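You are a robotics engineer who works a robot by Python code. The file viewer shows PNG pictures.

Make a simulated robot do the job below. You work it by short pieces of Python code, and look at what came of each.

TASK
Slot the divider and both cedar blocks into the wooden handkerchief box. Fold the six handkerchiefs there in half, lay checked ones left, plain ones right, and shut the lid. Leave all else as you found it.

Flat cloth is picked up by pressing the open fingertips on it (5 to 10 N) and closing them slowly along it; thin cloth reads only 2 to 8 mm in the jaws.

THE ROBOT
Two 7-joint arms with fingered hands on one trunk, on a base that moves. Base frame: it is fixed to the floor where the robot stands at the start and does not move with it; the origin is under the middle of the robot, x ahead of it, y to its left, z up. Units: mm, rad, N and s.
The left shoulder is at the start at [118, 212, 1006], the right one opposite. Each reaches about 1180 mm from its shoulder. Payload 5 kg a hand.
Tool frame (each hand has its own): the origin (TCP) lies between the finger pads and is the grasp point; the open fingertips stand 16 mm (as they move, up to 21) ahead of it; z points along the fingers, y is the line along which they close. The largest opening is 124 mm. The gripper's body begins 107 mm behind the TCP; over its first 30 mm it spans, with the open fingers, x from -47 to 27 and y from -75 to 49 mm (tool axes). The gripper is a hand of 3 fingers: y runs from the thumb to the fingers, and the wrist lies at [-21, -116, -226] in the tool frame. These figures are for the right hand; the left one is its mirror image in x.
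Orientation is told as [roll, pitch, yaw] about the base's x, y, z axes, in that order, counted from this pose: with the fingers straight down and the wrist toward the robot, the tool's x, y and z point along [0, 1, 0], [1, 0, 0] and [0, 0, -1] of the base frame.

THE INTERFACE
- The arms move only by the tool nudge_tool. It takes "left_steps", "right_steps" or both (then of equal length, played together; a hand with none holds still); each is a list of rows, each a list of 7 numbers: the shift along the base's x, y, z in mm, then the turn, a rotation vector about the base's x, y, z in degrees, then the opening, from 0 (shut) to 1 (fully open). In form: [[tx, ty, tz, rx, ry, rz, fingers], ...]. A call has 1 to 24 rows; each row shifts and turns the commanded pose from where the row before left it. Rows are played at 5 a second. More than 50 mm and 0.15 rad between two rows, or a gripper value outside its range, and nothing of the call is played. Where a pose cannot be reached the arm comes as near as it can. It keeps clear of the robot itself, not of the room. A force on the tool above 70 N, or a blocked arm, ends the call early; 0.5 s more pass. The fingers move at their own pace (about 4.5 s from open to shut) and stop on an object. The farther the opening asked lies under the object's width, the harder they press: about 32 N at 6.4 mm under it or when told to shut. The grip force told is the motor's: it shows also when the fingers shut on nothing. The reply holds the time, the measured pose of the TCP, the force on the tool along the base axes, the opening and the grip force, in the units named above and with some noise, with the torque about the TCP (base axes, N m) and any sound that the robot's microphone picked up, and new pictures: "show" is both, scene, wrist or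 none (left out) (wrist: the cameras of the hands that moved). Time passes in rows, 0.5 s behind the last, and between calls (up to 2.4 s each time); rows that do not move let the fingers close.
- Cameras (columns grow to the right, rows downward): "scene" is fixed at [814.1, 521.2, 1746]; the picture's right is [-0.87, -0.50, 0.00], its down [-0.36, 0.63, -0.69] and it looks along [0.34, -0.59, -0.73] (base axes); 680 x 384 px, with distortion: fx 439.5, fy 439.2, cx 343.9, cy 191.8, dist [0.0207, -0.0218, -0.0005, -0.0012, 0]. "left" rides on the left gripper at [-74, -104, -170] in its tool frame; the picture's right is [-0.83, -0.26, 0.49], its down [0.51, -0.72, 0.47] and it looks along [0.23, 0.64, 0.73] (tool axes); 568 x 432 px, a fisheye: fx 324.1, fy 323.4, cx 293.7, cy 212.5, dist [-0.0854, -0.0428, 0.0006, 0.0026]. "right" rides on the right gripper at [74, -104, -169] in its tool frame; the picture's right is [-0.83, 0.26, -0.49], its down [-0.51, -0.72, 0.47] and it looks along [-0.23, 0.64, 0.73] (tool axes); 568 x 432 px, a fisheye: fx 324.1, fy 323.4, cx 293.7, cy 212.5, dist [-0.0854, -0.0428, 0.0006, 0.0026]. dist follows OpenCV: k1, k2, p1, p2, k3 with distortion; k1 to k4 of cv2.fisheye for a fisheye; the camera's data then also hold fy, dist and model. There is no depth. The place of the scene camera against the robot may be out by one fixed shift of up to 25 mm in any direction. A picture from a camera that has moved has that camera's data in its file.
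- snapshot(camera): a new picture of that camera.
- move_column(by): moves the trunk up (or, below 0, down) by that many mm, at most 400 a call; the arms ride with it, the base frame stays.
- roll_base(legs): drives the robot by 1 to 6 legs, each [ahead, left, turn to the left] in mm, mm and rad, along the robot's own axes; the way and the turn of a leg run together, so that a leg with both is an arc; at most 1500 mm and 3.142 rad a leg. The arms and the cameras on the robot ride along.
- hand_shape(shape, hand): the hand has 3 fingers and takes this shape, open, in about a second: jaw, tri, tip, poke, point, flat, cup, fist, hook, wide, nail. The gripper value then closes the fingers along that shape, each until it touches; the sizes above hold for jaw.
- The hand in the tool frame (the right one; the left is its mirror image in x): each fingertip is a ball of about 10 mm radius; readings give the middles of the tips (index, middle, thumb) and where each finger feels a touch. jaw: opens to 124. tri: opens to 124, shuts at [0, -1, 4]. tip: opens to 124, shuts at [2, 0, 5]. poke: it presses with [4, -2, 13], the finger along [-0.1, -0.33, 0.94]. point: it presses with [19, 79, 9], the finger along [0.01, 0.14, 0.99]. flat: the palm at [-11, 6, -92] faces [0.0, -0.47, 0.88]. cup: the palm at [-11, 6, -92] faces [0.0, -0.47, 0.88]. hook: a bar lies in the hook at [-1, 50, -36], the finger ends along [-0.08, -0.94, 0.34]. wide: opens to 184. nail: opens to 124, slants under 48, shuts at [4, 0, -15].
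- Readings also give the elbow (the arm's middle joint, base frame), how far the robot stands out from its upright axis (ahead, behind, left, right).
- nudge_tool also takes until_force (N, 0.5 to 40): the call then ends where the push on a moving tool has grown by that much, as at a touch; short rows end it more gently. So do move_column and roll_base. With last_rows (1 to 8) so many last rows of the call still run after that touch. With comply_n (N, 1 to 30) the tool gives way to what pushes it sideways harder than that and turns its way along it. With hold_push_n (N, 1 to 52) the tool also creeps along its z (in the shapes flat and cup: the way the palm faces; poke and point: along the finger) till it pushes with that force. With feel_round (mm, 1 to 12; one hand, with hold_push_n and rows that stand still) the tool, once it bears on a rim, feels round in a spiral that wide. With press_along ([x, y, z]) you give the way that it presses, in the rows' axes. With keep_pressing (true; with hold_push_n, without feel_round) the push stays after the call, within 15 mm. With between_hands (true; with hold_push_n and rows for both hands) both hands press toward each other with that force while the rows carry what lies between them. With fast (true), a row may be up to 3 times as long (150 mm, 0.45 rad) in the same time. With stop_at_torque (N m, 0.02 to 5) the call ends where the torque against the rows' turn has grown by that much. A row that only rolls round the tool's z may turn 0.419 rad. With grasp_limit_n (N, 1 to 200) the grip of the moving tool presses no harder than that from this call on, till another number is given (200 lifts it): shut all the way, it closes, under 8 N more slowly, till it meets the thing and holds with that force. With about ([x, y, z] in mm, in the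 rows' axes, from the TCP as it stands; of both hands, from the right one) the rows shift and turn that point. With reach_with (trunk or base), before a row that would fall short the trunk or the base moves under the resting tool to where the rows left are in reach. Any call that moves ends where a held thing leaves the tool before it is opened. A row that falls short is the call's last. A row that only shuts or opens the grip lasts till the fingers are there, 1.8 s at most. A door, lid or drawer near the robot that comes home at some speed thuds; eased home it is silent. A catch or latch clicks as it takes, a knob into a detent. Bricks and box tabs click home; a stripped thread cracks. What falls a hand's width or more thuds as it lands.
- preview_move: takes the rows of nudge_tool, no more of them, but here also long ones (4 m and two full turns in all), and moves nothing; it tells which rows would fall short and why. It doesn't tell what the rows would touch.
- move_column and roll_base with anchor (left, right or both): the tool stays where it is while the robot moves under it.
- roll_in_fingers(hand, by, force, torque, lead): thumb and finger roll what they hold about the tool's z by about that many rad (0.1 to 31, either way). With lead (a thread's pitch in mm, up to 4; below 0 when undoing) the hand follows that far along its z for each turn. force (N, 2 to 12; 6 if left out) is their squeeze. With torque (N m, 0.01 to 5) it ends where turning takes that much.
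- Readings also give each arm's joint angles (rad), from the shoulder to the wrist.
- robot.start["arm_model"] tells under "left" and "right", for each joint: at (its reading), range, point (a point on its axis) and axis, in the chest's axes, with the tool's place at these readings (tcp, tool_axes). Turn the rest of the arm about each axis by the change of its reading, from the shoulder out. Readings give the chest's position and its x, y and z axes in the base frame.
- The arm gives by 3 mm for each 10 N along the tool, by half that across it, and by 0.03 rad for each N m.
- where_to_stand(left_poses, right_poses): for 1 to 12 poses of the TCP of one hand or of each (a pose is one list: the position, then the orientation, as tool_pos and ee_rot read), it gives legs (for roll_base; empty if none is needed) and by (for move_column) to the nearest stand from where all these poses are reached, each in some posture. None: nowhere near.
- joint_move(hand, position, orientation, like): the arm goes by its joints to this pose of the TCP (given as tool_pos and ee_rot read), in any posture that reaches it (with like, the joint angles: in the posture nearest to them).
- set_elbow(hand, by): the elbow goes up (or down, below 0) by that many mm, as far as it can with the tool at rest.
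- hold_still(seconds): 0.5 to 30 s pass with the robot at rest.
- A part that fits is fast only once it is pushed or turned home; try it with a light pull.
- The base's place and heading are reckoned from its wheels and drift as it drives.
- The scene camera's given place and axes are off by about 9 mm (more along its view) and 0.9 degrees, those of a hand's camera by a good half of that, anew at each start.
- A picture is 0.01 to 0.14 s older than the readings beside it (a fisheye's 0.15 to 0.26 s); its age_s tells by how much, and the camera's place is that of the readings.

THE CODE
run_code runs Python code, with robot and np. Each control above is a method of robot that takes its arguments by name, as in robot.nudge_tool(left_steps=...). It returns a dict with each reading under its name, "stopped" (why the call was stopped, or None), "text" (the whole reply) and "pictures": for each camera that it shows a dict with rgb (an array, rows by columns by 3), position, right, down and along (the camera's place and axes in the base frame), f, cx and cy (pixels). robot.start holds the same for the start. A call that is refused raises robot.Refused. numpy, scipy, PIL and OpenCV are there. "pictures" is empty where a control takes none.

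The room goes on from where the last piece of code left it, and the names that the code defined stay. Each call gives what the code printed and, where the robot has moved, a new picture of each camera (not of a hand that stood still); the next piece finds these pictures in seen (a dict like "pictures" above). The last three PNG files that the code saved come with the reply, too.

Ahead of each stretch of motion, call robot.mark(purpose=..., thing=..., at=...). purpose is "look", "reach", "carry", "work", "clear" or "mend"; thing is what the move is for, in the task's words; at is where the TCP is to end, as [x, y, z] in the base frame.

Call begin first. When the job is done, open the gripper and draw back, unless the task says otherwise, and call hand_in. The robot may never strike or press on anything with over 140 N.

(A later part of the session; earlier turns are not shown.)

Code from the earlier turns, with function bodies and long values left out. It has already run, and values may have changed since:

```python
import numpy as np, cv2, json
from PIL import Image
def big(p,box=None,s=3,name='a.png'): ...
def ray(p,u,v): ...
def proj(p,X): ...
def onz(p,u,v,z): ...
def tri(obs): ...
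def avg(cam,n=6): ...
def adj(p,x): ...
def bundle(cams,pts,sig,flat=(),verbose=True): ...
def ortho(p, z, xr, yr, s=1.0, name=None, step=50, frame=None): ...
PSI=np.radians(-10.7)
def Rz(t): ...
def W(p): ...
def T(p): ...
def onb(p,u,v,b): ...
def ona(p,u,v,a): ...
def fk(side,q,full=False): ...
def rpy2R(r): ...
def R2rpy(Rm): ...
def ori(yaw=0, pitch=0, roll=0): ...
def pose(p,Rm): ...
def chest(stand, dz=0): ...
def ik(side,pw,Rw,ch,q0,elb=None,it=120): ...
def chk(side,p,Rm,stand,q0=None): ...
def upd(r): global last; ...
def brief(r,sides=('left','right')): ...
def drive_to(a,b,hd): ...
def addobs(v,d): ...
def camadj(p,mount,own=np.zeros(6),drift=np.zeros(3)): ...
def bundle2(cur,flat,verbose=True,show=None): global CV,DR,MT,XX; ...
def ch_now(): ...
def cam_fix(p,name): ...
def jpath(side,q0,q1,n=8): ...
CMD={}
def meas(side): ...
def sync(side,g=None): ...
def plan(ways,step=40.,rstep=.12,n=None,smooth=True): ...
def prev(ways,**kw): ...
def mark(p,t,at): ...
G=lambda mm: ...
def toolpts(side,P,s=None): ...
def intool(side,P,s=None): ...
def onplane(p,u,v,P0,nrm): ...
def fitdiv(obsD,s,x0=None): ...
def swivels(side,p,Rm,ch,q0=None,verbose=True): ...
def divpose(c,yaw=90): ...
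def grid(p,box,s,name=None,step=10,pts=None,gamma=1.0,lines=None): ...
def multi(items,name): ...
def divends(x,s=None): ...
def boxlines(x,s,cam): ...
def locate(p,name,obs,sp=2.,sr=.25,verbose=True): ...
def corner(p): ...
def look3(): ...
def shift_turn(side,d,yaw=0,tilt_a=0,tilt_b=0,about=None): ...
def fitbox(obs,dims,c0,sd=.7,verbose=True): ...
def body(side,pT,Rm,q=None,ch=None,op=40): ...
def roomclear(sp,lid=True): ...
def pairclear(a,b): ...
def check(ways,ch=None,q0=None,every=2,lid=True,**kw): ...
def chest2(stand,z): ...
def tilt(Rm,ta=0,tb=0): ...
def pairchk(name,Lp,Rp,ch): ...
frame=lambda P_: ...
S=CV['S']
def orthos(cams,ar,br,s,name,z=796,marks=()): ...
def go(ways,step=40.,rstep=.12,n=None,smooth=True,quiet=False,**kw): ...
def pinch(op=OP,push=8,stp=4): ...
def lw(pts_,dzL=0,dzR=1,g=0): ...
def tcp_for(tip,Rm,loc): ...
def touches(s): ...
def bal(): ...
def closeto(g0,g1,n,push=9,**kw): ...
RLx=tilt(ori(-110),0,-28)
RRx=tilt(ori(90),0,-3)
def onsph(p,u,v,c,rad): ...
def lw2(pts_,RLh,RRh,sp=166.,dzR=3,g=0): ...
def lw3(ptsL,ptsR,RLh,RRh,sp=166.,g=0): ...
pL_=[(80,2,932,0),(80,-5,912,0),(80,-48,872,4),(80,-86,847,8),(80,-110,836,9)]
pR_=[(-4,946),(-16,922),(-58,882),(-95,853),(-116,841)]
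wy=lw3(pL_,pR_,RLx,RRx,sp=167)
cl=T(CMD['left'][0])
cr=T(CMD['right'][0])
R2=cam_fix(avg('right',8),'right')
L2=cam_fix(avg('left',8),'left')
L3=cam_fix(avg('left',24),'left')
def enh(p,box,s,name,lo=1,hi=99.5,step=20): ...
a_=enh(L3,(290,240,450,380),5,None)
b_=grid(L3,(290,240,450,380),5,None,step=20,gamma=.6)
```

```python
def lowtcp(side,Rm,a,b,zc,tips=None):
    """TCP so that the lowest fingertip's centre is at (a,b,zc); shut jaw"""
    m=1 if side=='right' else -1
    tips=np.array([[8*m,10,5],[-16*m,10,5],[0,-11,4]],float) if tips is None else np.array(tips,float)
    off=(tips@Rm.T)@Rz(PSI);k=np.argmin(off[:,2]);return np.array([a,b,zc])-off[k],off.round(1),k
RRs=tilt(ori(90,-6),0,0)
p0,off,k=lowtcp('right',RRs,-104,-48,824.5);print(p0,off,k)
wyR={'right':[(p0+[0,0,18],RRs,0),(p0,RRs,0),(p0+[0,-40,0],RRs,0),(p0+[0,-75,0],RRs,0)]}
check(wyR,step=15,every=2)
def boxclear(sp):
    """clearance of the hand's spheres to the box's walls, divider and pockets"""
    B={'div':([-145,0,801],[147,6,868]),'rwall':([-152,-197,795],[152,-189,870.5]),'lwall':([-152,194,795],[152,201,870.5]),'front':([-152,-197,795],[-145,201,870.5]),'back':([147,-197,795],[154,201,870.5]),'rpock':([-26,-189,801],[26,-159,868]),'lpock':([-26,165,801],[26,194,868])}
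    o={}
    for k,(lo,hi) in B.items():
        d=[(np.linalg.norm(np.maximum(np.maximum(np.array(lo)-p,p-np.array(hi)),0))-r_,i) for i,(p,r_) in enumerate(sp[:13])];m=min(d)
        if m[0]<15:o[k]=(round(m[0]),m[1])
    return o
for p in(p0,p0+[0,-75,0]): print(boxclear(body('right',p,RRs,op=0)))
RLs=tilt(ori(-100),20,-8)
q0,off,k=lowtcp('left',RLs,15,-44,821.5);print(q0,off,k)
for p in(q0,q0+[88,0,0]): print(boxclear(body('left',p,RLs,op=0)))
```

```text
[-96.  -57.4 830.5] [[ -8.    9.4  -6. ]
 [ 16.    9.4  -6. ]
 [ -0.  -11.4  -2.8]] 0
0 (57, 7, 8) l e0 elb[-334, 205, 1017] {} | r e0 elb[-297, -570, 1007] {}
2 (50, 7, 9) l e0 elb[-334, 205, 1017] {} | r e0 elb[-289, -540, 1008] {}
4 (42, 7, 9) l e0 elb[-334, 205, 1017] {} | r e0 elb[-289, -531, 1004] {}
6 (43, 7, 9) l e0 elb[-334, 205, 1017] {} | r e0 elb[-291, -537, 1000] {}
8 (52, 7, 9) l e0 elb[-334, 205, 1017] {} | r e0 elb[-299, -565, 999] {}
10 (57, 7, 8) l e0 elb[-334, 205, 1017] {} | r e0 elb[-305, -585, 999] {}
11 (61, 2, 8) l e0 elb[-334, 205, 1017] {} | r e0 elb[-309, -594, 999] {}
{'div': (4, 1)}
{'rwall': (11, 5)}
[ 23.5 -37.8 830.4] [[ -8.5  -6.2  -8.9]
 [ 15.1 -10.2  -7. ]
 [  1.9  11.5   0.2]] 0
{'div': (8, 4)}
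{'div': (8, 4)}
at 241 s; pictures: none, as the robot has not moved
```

```python
mark('mend','purple plain handkerchief: smooth the upper layer outward',p0+[0,-75,0])
p0[1]=-62
r=go({'right':[(p0+[0,0,20],RRs,0),(p0,RRs,0)]},step=15,n=[4,2],quiet=True);bal()
r=go({'right':[(p0+[0,-35,0],RRs,0)]},step=9);bal()
R2=cam_fix(avg('right',8),'right');L2=cam_fix(avg('left',8),'left')
orthos([L2,R2],(-160,160),(-200,20),2.6,'o.png',z=812)
```

```text
left F [-0.   0.2 -0.3] load centre y nan [False, False, False] open 22.1  [[-9.2, 21.0, 4.8], [14.7, 21.6, 4.7], [0.0, -21.8, 4.8]]
right F [-0.2  0.2 -0.8] load centre y nan [False, False, False] open 0.0  [[8.0, 6.5, 4.7], [-15.7, 3.0, 4.7], [0.0, -7.0, 2.6]]
t 243.7 stopped: None
  r T [-96.1 -97.4 829.7] rpy [ 0.   5.7 90. ] F [0.3 0.2 0.4] open 0.0 grip 7.4 elb [-300. -566.  996.] q [1.7, 0.34, -1.21, 1.55, 1.41, -1.27, -0.48]
   | right joints allow a turn about the tool's z of: [2.269, -0.698]
left F [ 0.1  0.3 -0.3] load centre y nan [False, False, False] open 22.1  [[-9.2, 21.0, 4.8], [14.7, 21.6, 4.7], [0.0, -21.8, 4.8]]
right F [-0.3  0.1 -0.4] load centre y nan [False, False, False] open 0.0  [[8.5, 6.2, 5.0], [-15.2, 1.8, 4.0], [0.0, -7.0, 2.6]]
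at 245 s; pictures: scene, right, o.png
```

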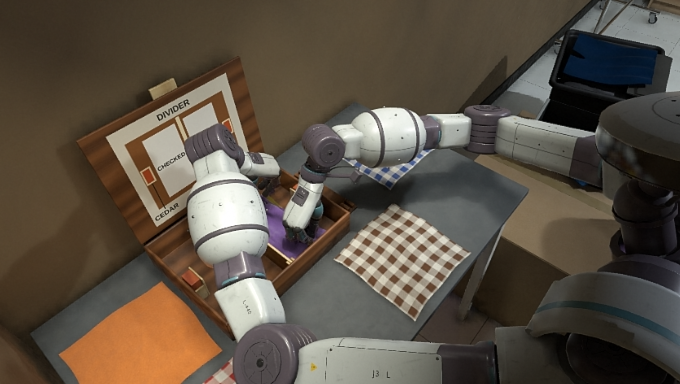

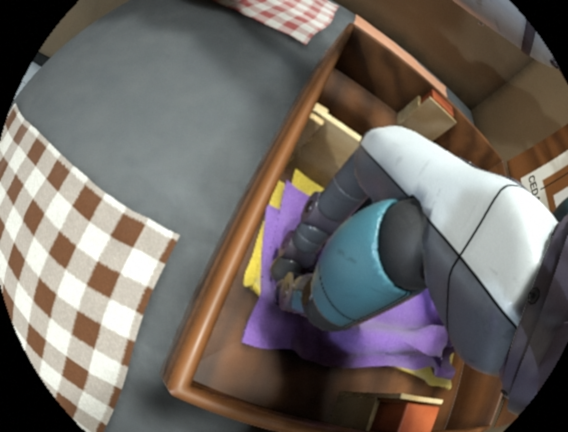

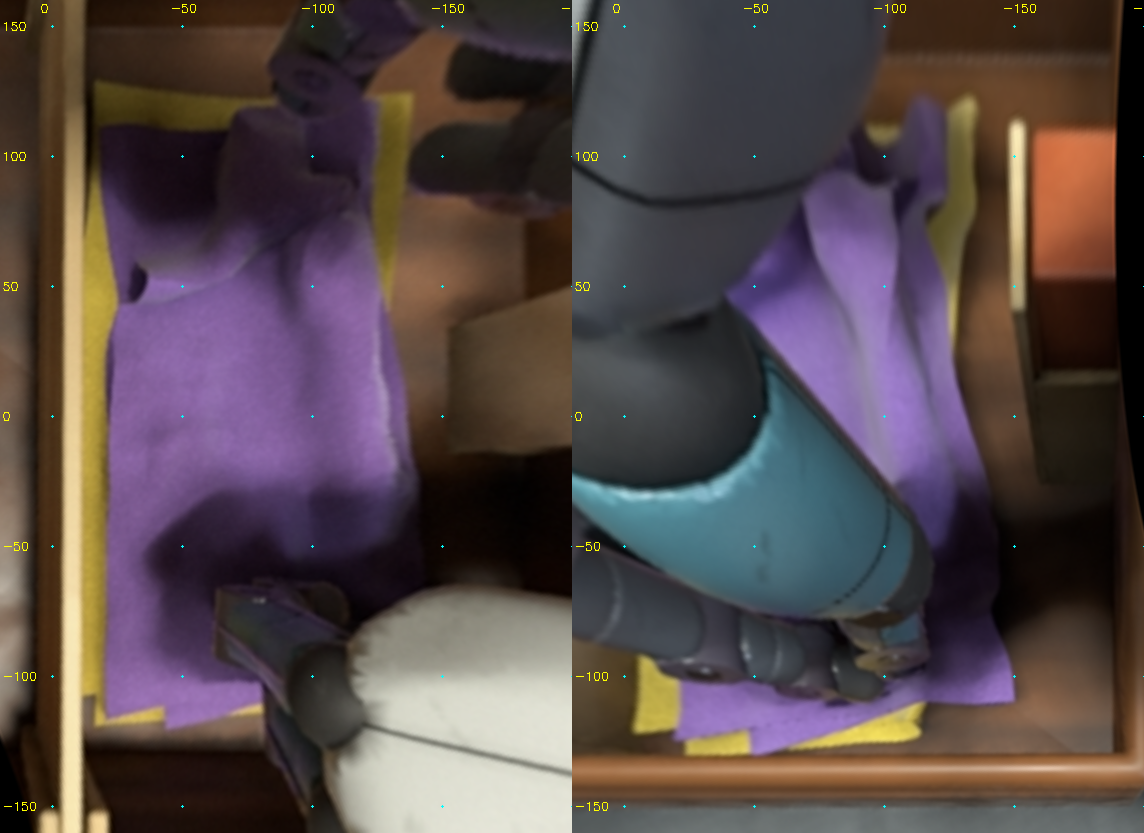

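```python
r=go({'right':[(p0+[0,-53,0],RRs,0)]},step=9,quiet=True)
mark('clear','purple plain handkerchief',[-200,-170,930])
r=go({'right':[(p0+[0,-54,25],RRs,0),([-110,-125,900],ori(90),0),([-200,-170,930],ori(90),G(40))]},step=30)
R2=cam_fix(avg('right',8),'right');L2=cam_fix(avg('left',8),'left')
orthos([L2,R2],(-160,160),(-200,20),2.6,'o.png',z=812)
wyL={'left':[(q0+[0,0,25],RLs,0),(q0,RLs,0),(q0+[88,0,0],RLs,0)]}
check(wyL,step=20,every=2)
```

```text
t 249.7 stopped: None
  r T [-199.7 -169.9  929. ] rpy [ 0.1 -0.5 90. ] F [ 0.1 -0.1  0.2] open 40.6 grip 0.0 elb [-342. -676. 1015.] q [1.7, 0.59, -1.09, 1.97, 1.52, -1.28, -0.31]
   | right joints allow a turn about the tool's z of: [2.967, -2.967]
0 (165, 7, 7) l e0 elb[-341, 218, 1018] {} | r e0 elb[-340, -675, 1017] {}
2 (158, 7, 1) l e0 elb[-345, 227, 1022] {} | r e0 elb[-340, -675, 1017] {}
4 (146, 14, 2) l e0 elb[-342, 219, 1017] {} | r e0 elb[-340, -675, 1017] {}
6 (144, 14, 2) l e0 elb[-341, 215, 1014] {} | r e0 elb[-340, -675, 1017] {}
8 (146, 14, 2) l e0 elb[-324, 192, 1023] {} | r e0 elb[-340, -675, 1017] {}
10 (142, 15, 2) l e0 elb[-296, 143, 1044] {'back': (32, 10), 'lid': (-2, 10)} | r e0 elb[-340, -675, 1017] {}
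at 250 s; pictures: scene, right, o.png
```

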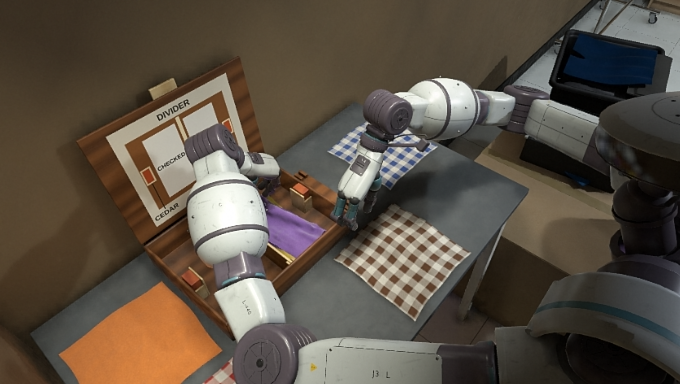

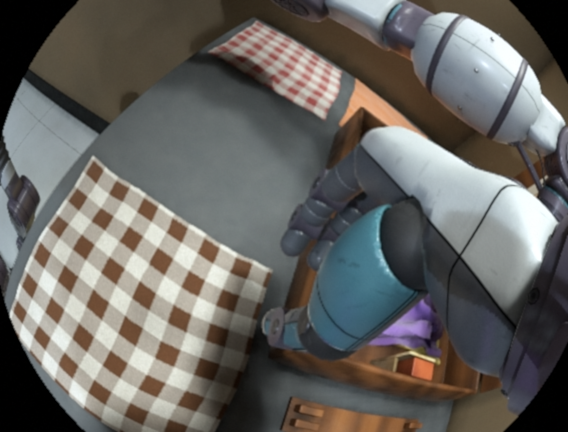

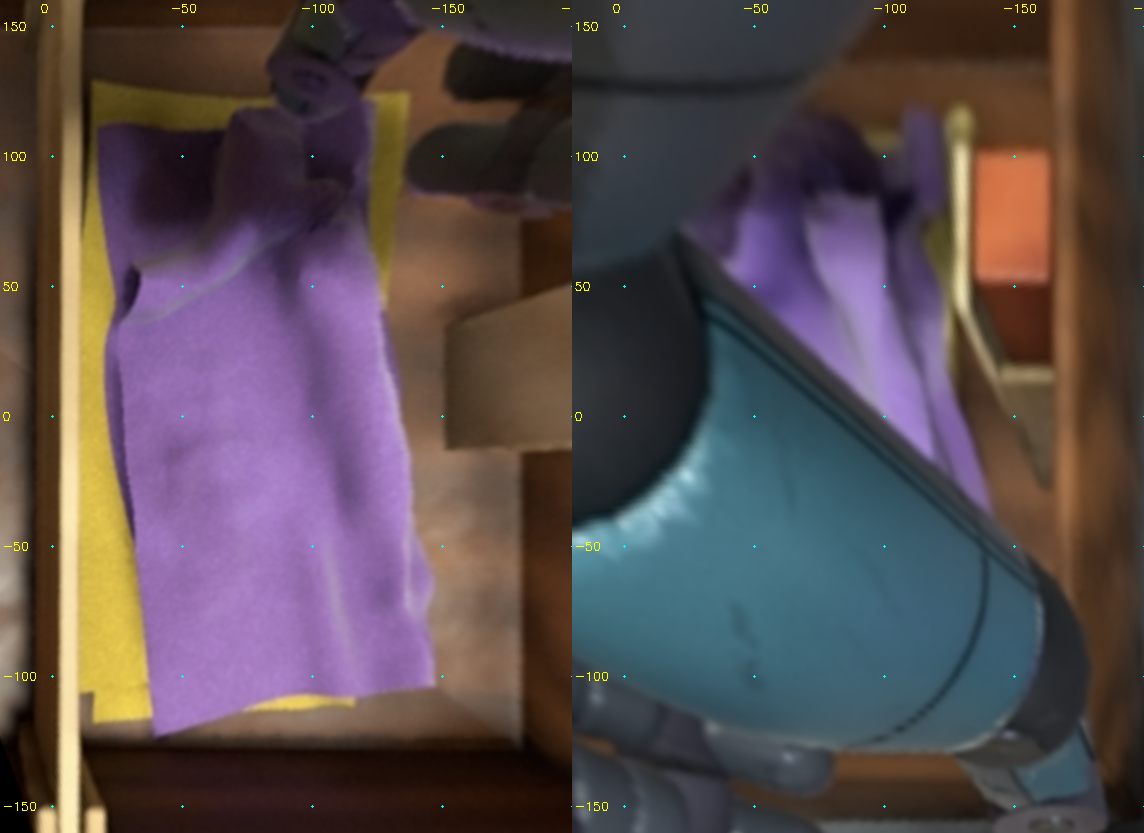

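```python
RLs=tilt(ori(-92),20,-15)
q0,off,k=lowtcp('left',RLs,10,-47,821.5);print(q0,off,k)
q1=q0+[50,3,0];q2=q0+[95,6,0]
for p in(q0,q1,q2): print(boxclear(body('left',p,RLs,op=0)))
wyL={'left':[(q0+[0,-3,25],RLs,0),(q0,RLs,0),(q2,RLs,0)]}
check(wyL,step=20,every=3)
mark('mend','purple plain handkerchief: smooth the far corner out',q2)
r=go({'left':[(q0+[5,-6,25],RLs,0),(q0,RLs,0)]},step=18,quiet=True);bal()
r=go({'left':[(q1,RLs,0)]},step=9);bal()
R2=cam_fix(avg('right',8),'right');L2=cam_fix(avg('left',8),'left')
multi([(L2,(220,140,500,400),3,dict(step=40,gamma=.6)),(R2,(330,260,470,380),5,dict(step=40,gamma=.6))],'m.png')
```

```text
[ 16.  -39.6 831.4] [[-6.  -7.4 -9.9]
 [17.3 -8.2 -4. ]
 [ 0.4 11.7  0.1]] 0
{'div': (10, 4)}
{'div': (7, 4)}
{'div': (4, 4)}
0 (159, 7, 7) l e0 elb[-349, 227, 1012] {} | r e0 elb[-340, -675, 1017] {}
3 (120, 11, 2) l e0 elb[-367, 251, 1008] {} | r e0 elb[-340, -675, 1017] {}
6 (119, 11, 1) l e0 elb[-370, 250, 999] {} | r e0 elb[-340, -675, 1017] {}
9 (148, 14, 1) l e0 elb[-340, 212, 1011] {} | r e0 elb[-340, -675, 1017] {}
10 (151, 14, 2) l e0 elb[-324, 189, 1020] {'lid': (30, 1)} | r e0 elb[-340, -675, 1017] {}
left F [ 0.3  0.2 -0.8] load centre y nan [False, False, False] open 0.0  [[-8.0, 7.6, 4.7], [14.7, 4.1, 3.3], [0.6, -7.9, 2.9]]
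right F [-0.5  0.1 -0.5] load centre y nan [False, False, False] open 40.6  [[8.7, 28.6, 5.0], [-15.7, 29.0, 4.3], [0.2, -31.1, 3.5]]
t 253.3 stopped: None
  l T [ 66.7 -35.9 829.5] rpy [ 14.9  19.6 -87. ] F [ 0.3 -0.3  0.8] open 0.0 grip 7.7 elb [-348.  220. 1006.] q [1.67, 0.57, -1.0, 1.35, 1.24, -1.41, -1.03]
   | left joints allow a turn about the tool's z of: [2.269, -1.745]
left F [ 0.4 -0.  -0.8] load centre y nan [False, False, False] open 0.0  [[-9.1, 6.9, 5.5], [16.3, 2.2, 3.5], [0.0, -7.2, 3.3]]
right F [-0.3  0.1 -0.7] load centre y nan [False, False, False] open 40.6  [[8.7, 28.6, 5.0], [-15.7, 29.0, 4.3], [0.2, -31.1, 3.5]]
at 253 s; pictures: scene, left, m.png
```

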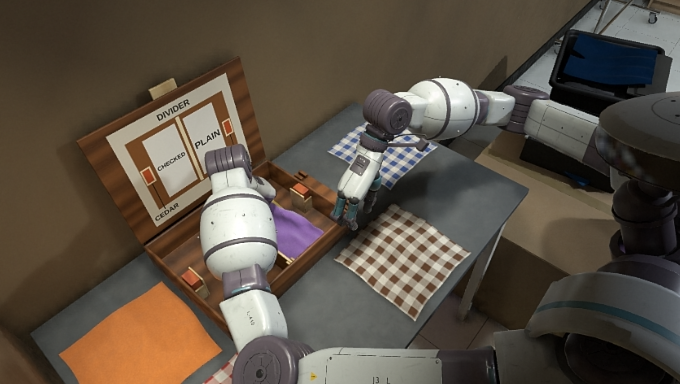

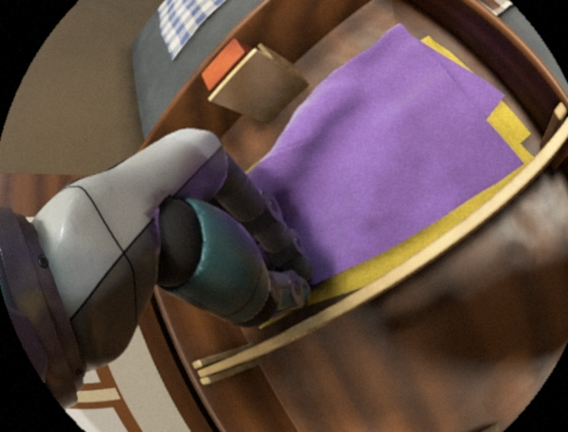

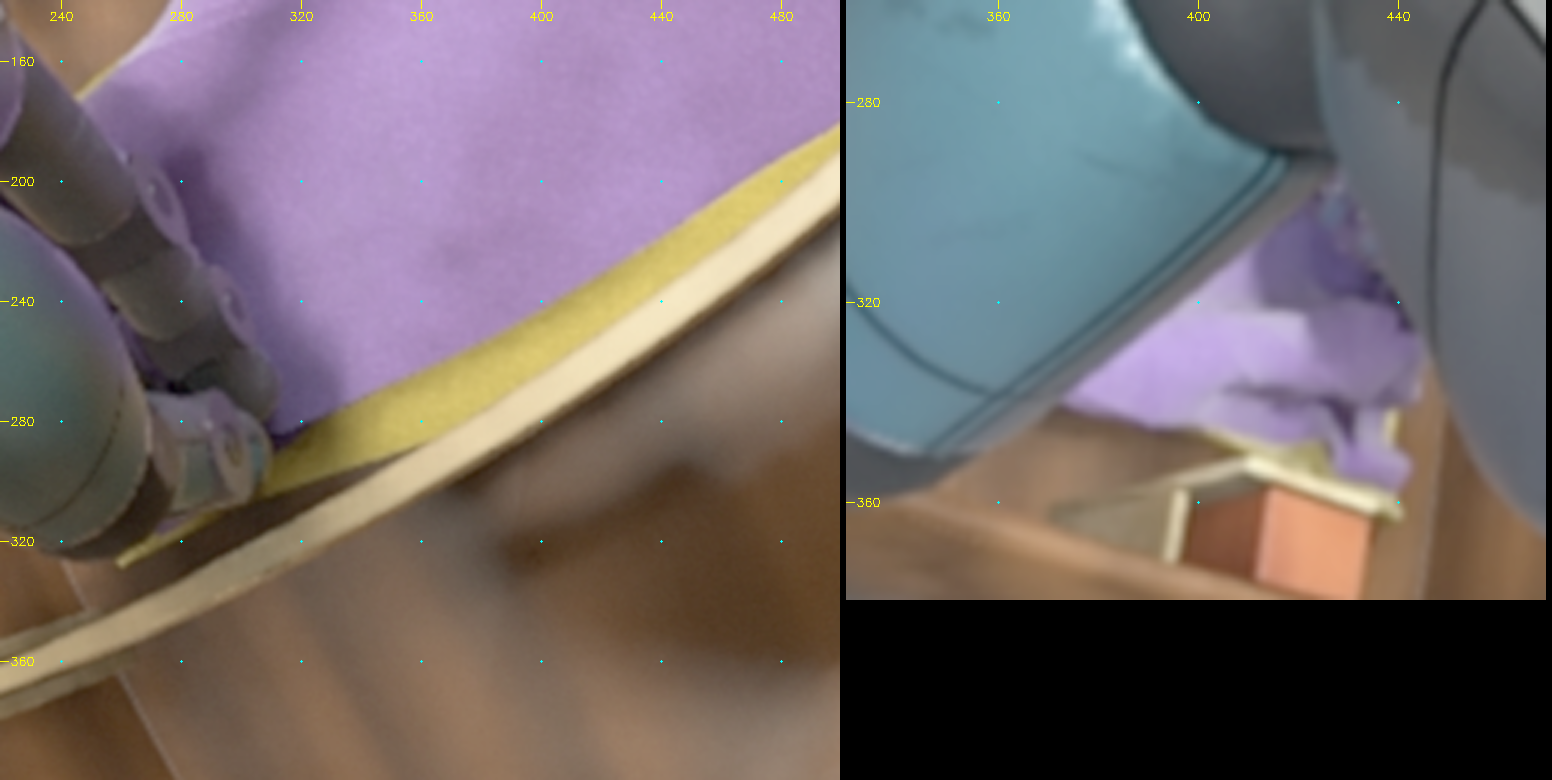

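```python
sc=dict(S,rgb=avg('scene')['rgb'])
orthos([L2,sc],(-160,160),(-200,20),2.6,'o.png',z=812)
```

```text
at 253 s; pictures: o.png
```

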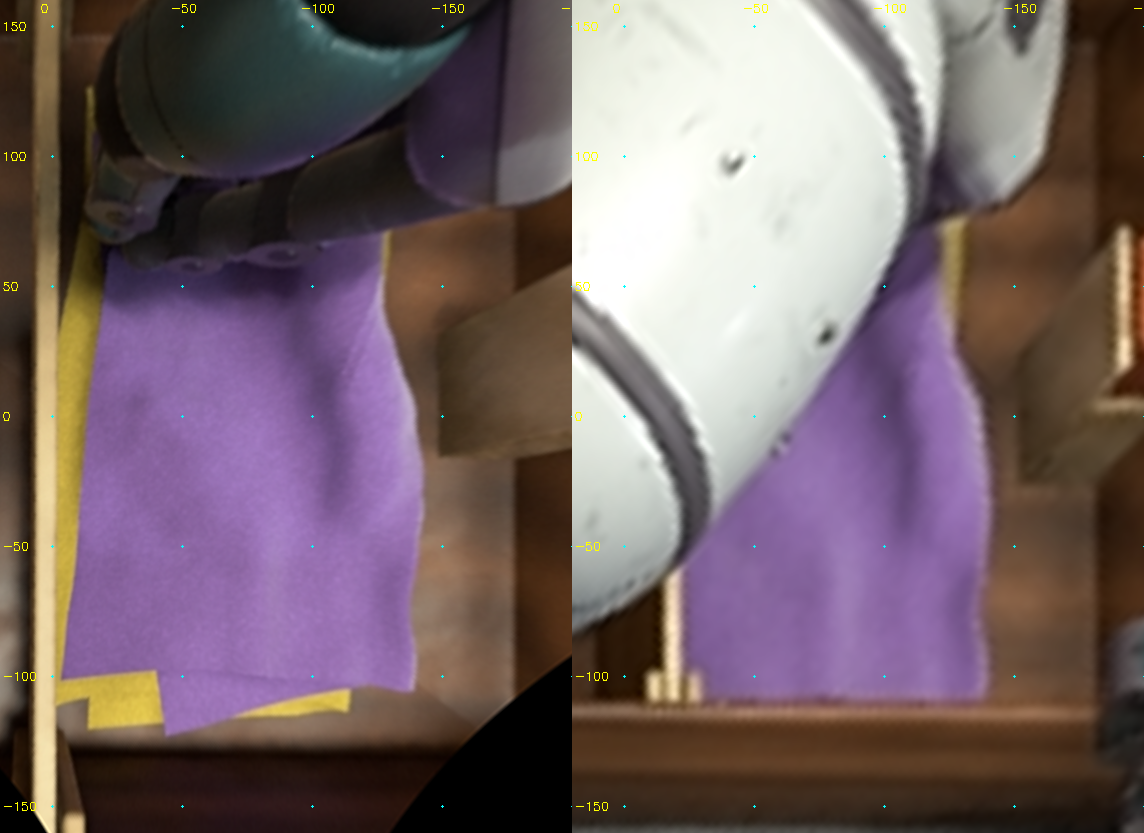

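```python
RRs=tilt(ori(90,-3),0,-4)
p0,off,k=lowtcp('right',RRs,-88,-66,824.2);print(p0,off)
p1=p0+[-14,-36,0]
wyR={'right':[([-110,-110,905],ori(90),0),(p0+[0,0,20],RRs,0),(p0,RRs,0),(p1,RRs,0)]}
check(wyR,step=25,every=2)
for p in(p0,p1): print(boxclear(body('right',p,RRs,op=0)))
```

```text
[-80.4 -75.7 830.3] [[ -7.6   9.7  -6.1]
 [ 16.3   9.7  -4.4]
 [  0.2 -11.2  -3.4]]
0 (127, 11, 2) l e0 elb[-348, 221, 1006] {} | r e0 elb[-330, -658, 1018] {}
2 (86, 11, 2) l e0 elb[-348, 221, 1006] {} | r e0 elb[-314, -626, 1017] {}
4 (55, 11, 2) l e0 elb[-348, 221, 1006] {} | r e0 elb[-303, -596, 1015] {}
6 (28, 11, 7) l e0 elb[-348, 221, 1006] {} | r e0 elb[-294, -564, 1009] {}
8 (44, 11, 7) l e0 elb[-348, 221, 1006] {} | r e0 elb[-298, -556, 993] {}
10 (70, 8, 7) l e0 elb[-348, 221, 1006] {} | r e0 elb[-311, -592, 991] {}
{}
{}
at 253 s; pictures: none, as the robot has not moved
```

```python
mark('mend','purple plain handkerchief: draw the near end back and hold it',p1)
wyR={'right':[([-125,-130,910],ori(90),0),([-92,-100,865],RRs,0),(p0+[0,-3,11],RRs,0),(p0,RRs,0)]}
check(wyR,step=25,every=2)
r=go(wyR,step=25,quiet=True)
r=go({'right':[(p1,RRs,0)]},step=9);bal()
R2=cam_fix(avg('right',8),'right');L2=cam_fix(avg('left',8),'left')
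orthos([L2,R2],(-160,160),(-200,20),2.6,'o.png',z=812)
```

```text
0 (129, 11, 2) l e0 elb[-348, 221, 1006] {} | r e0 elb[-331, -660, 1017] {}
2 (92, 11, 2) l e0 elb[-348, 221, 1006] {} | r e0 elb[-317, -631, 1016] {}
4 (66, 11, 7) l e0 elb[-348, 221, 1006] {} | r e0 elb[-307, -605, 1014] {}
6 (47, 11, 7) l e0 elb[-348, 221, 1006] {} | r e0 elb[-300, -581, 1007] {}
8 (39, 11, 7) l e0 elb[-348, 221, 1006] {} | r e0 elb[-297, -559, 998] {}
9 (44, 11, 7) l e0 elb[-348, 221, 1006] {} | r e0 elb[-298, -556, 993] {}
t 257.3 stopped: None
  r T [ -94.8 -111.6  829.4] rpy [-3.9  2.3 89.9] F [ 0.3 -0.   0.8] open 0.0 grip 7.2 elb [-313. -593.  988.] q [1.68, 0.4, -1.2, 1.63, 1.38, -1.2, -0.5]
   | right joints allow a turn about the tool's z of: [2.094, -1.396]
left F [ 0.4  0.  -0.7] load centre y nan [False, False, False] open 0.0  [[-9.1, 6.9, 5.5], [16.3, 2.2, 3.5], [0.0, -7.2, 3.3]]
right F [-0.4 -0.1 -0.8] load centre y nan [False, False, False] open 0.0  [[7.6, 4.9, 5.2], [-15.6, 2.8, 4.1], [-0.9, -8.8, 3.6]]
at 257 s; pictures: scene, right, o.png
```

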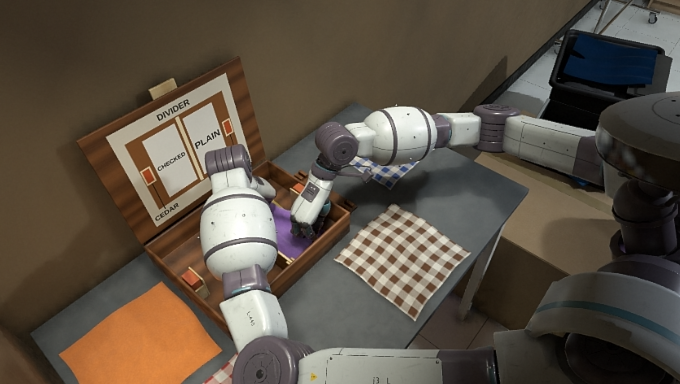

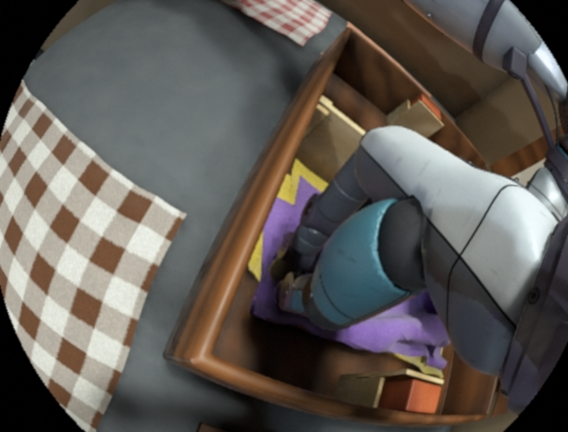

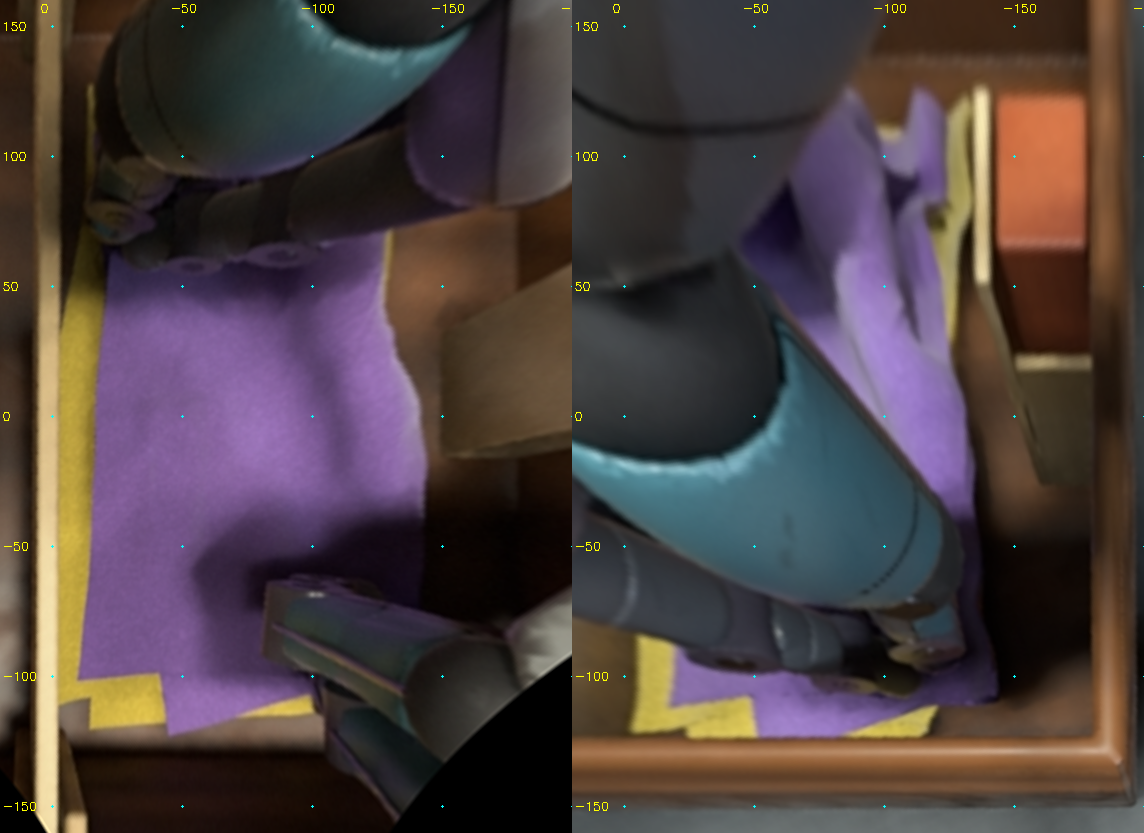

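```python
r=go({'right':[(None,None,0)]},n=[4],hold_push_n=3,keep_pressing=True)
mark('mend','purple plain handkerchief: smooth the far corner out',q2)
r=go({'left':[(q2+[0,-1,0],RLs,0)]},step=9,quiet=True);bal()
r=go({'left':[(q2+[-2,-4,22],RLs,0),([75,-75,895],tilt(ori(-100),6,-15),0)]},step=20)
R2=cam_fix(avg('right',8),'right');L2=cam_fix(avg('left',8),'left')
orthos([L2,R2],(-160,160),(-200,20),2.6,'o.png',z=812)
grid(L2,(270,220,470,400),5,'l.png',step=20,gamma=.6)
```

```text
t 258.3 stopped: None
  r T [ -95.  -111.8  827.3] rpy [-3.9  2.3 89.9] F [0.2 0.4 2. ] open 0.0 grip 7.5 elb [-314. -594.  987.] q [1.68, 0.4, -1.2, 1.62, 1.38, -1.2, -0.51]
   | left_mean force: [0.09, -0.4, 0.81]
   | right_mean force: [0.24, 0.1, 1.14]
   | right_still pressing with: 3
   | right joints allow a turn about the tool's z of: [2.094, -1.396]
left F [ 0.4  0.  -0.8] load centre y nan [False, False, False] open 0.0  [[-9.1, 6.9, 5.5], [16.3, 2.2, 3.5], [0.0, -7.2, 3.3]]
right F [-1.3 -0.1 -2.4] load centre y 1 [False, False, False] open 0.0  [[9.2, 4.3, 5.0], [-14.5, 1.4, 3.9], [-0.3, -8.8, 2.5]]
t 261.7 stopped: None
  l T [ 75.6 -74.5 893. ] rpy [ 13.8   8.3 -98.2] F [ 0.5 -0.2  0.3] open 0.0 grip 2.8 elb [-330.  201. 1021.] q [1.71, 0.52, -0.9, 1.25, 1.46, -1.47, -1.24]
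   | right_still pressing with: 3
   | left joints allow a turn about the tool's z of: [1.92, -1.571]
at 262 s; pictures: scene, left, o.png, l.png
```

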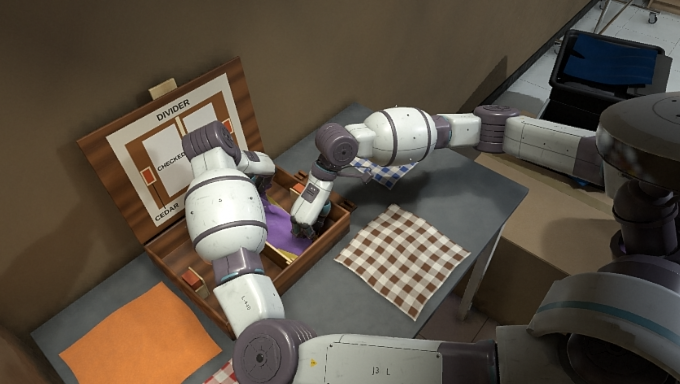

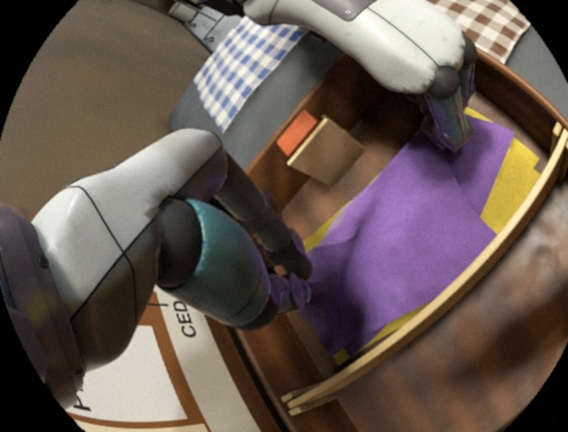

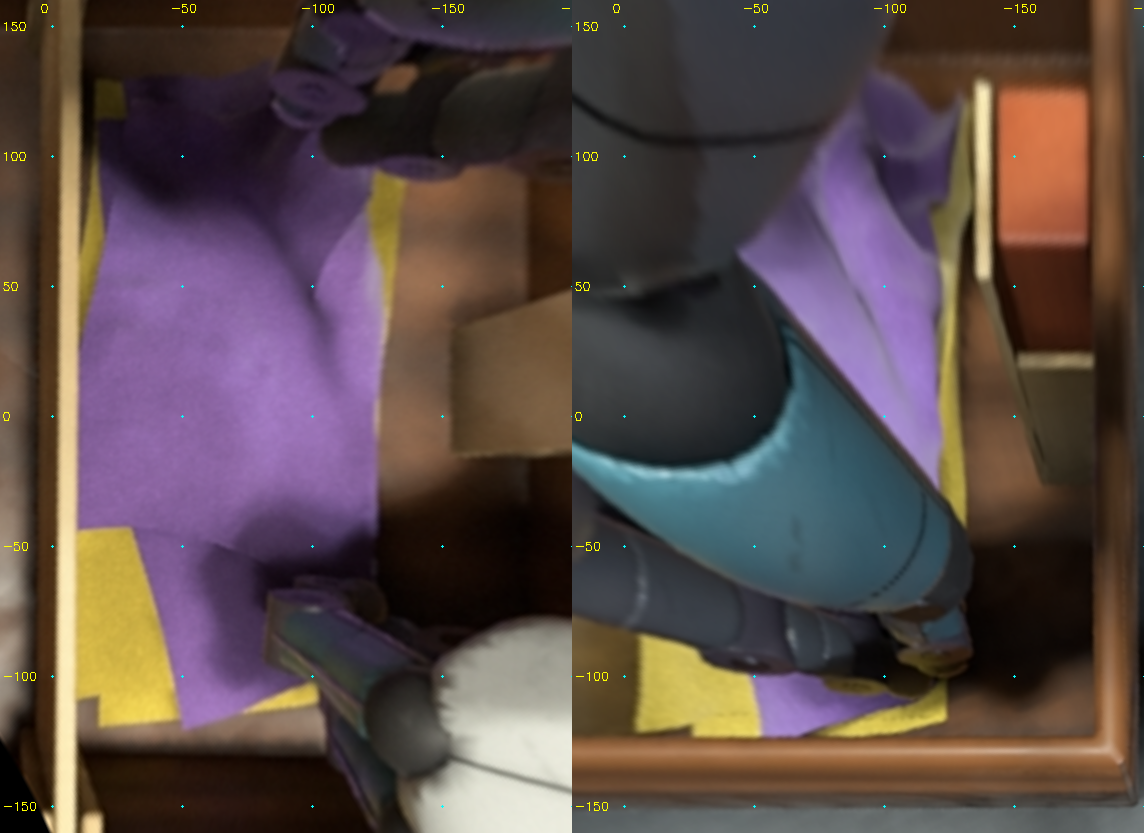

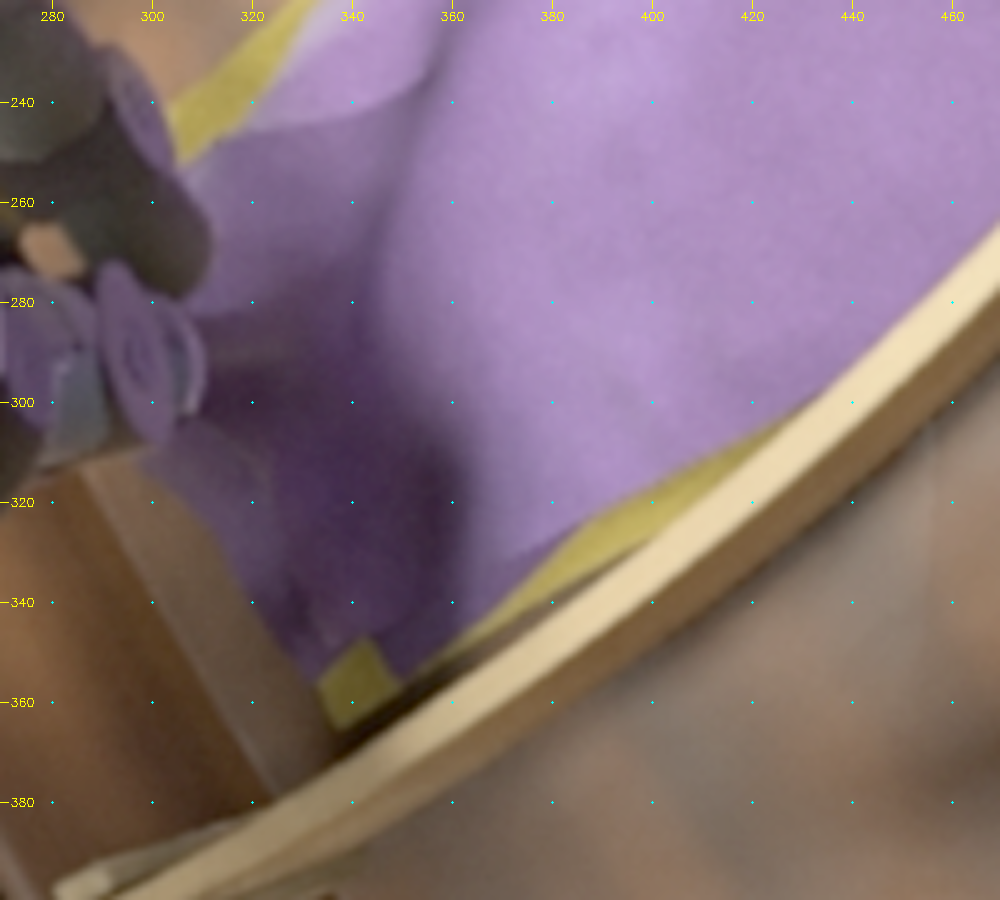

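```python
L3=cam_fix(avg('left',30),'left')
a_=enh(L3,(280,260,400,380),6.5,None);b_=grid(L3,(280,260,400,380),6.5,None,step=20,gamma=.4)
Image.fromarray(np.hstack([a_,b_])).save('m.png')
R3=cam_fix(avg('right',20),'right')
grid(R3,(340,270,470,390),7,'r.png',step=20,gamma=.6)
```

```text
at 262 s; pictures: m.png, r.png
```

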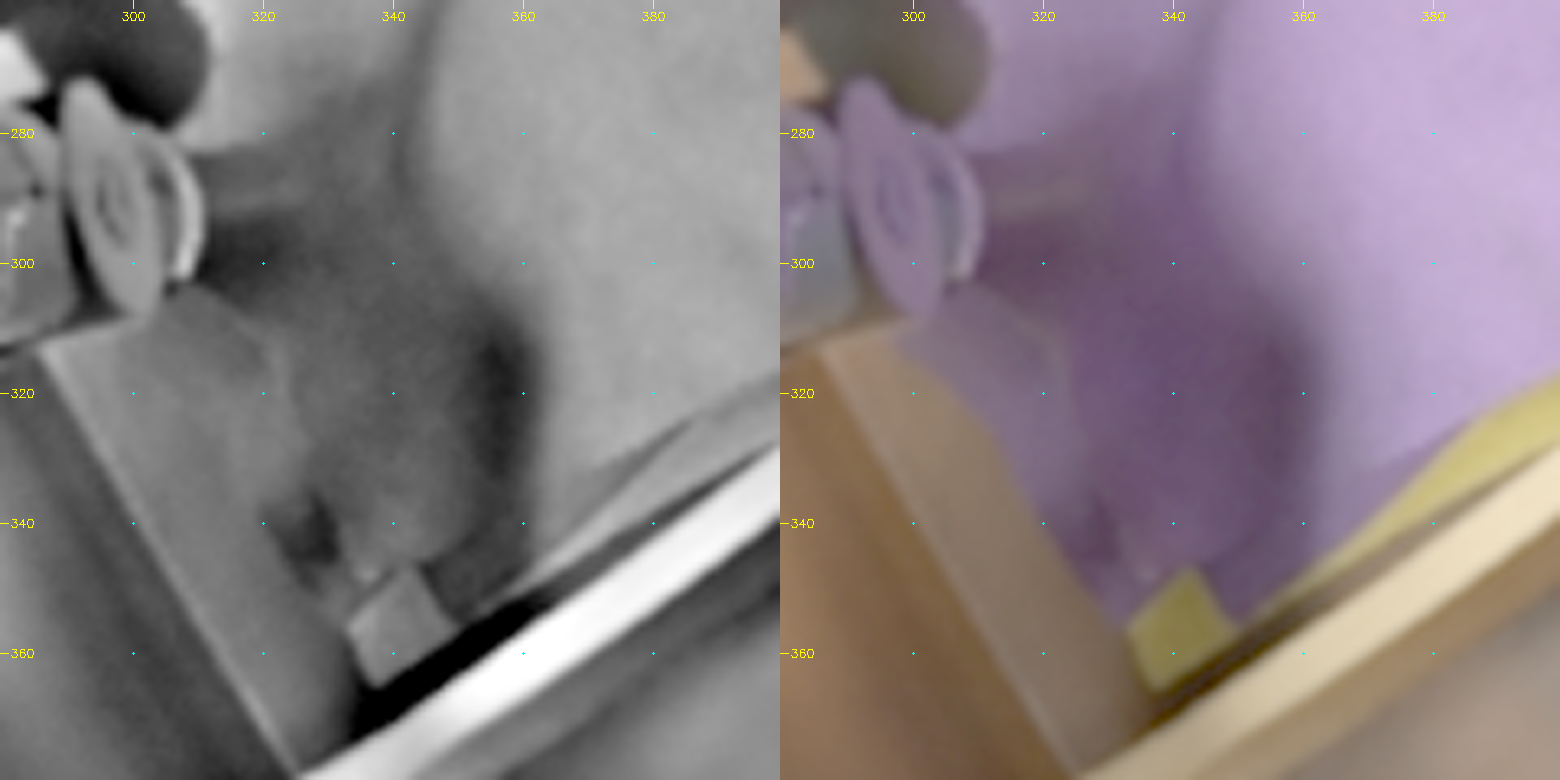

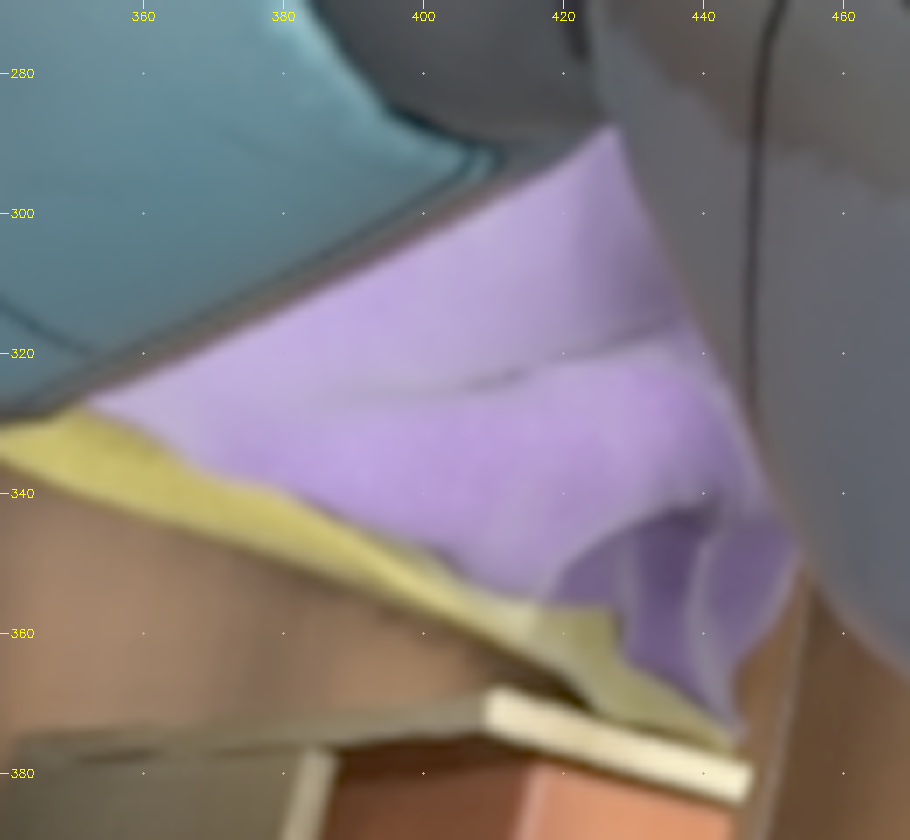

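```python
RRs=tilt(ori(90,-4),0,-4)
p0,off,k=lowtcp('right',RRs,-28,-54,823);p1=p0+[-76,-30,0];print(p0,p1)
sync('right',0);cr=T(CMD['right'][0])
wy={'right':[(cr+[0,0,22],None,0),(p0+[0,-2,20],RRs,0),(p0,RRs,0)],'left':[([80,-55,905],None,0),([88,-15,925],tilt(ori(-100),0,-10),0),(None,None,0)]}
check(wy,step=20,every=1)
for p in(p0,p1): print(boxclear(body('right',p,RRs,op=0)))
```

```text
[-20.4 -63.6 829.2] [-96.4 -93.6 829.2]
0 (82, 7, 8) l e0 elb[-331, 204, 1026] {} | r e0 elb[-311, -594, 994] {}
1 (87, 7, 8) l e0 elb[-332, 207, 1029] {} | r e0 elb[-309, -594, 997] {}
2 (87, 2, 7) l e0 elb[-331, 208, 1033] {} | r e0 elb[-305, -586, 1000] {}
3 (72, 2, 8) l e0 elb[-330, 209, 1037] {} | r e0 elb[-298, -568, 1004] {}
4 (54, 2, 8) l e0 elb[-329, 209, 1040] {} | r e0 elb[-289, -545, 1010] {}
5 (38, 2, 8) l e0 elb[-327, 208, 1043] {'lid': (37, 10)} | r e0 elb[-283, -525, 1015] {}
6 (31, 2, 8) l e0 elb[-326, 206, 1045] {'lid': (32, 10)} | r e0 elb[-280, -515, 1018] {}
7 (31, 2, 8) l e0 elb[-326, 206, 1045] {'lid': (32, 10)} | r e0 elb[-281, -513, 1015] {}
8 (34, 2, 8) l e0 elb[-326, 206, 1045] {'lid': (32, 10)} | r e0 elb[-283, -513, 1009] {}
{'div': (11, 1)}
{}
at 262 s; pictures: none, as the robot has not moved
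```

```python
mark('mend','purple plain handkerchief: draw the top sheet back',p1)
r=go(wy,step=20,quiet=True)
r=go({'right':[(None,None,0)]},n=[4],hold_push_n=2.5,press_along=[0,0,-1]);bal()
zc=T(meas('right')[0])[2];print(zc)
CMD['right'][0]=W([p0[0],p0[1],zc+.8])
pm=np.array([p0[0]-42,p0[1]-16,zc+.8])
r=go({'right':[(pm,RRs,0)]},step=8);bal()
R2=cam_fix(avg('right',8),'right');L2=cam_fix(avg('left',8),'left')
orthos([L2,R2],(-160,160),(-200,20),2.6,'o.png',z=812)
```

```text
t 265.1 stopped: None
  r T [-20.5 -63.6 826.4] rpy [-4.   4.1 89.6] F [-0.3  0.   2.4] open 0.0 grip 7.6 elb [-283. -512. 1007.] q [1.74, 0.23, -1.2, 1.32, 1.4, -1.21, -0.63]
   | left_mean force: [0.29, -0.29, -0.07]
   | right_mean force: [0.33, -0.12, 1.31]
   | right joints allow a turn about the tool's z of: [2.269, -0.698]
left F [0.5 0.1 0.1] load centre y nan [False, False, False] open 0.0  [[-9.1, 6.9, 5.5], [16.4, 3.7, 3.7], [0.6, -7.4, 3.3]]
right F [ 0.1 -0.1 -2.4] load centre y -19 [False, False, False] open 0.0  [[8.4, 5.0, 5.6], [-14.9, 2.7, 4.9], [-1.2, -8.2, 3.1]]
826.4
t 266.7 stopped: None
  r T [-62.5 -80.1 826.4] rpy [-4.1  4.  89.6] F [1.1 0.3 2.9] open 0.0 grip 7.9 elb [-296. -548.  995.] q [1.7, 0.3, -1.2, 1.48, 1.37, -1.22, -0.54]
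   | right joints allow a turn about the tool's z of: [2.094, -1.047]
left F [0.5 0.2 0.3] load centre y nan [False, False, False] open 0.0  [[-9.1, 6.9, 5.5], [16.4, 3.7, 3.7], [0.6, -7.4, 3.3]]
right F [-1.3  0.1 -2.8] load centre y 2 [False, False, False] open 0.0  [[8.4, 5.0, 5.6], [-14.9, 2.7, 4.9], [-1.2, -8.2, 3.1]]
at 267 s; pictures: scene, right, left, o.png
```

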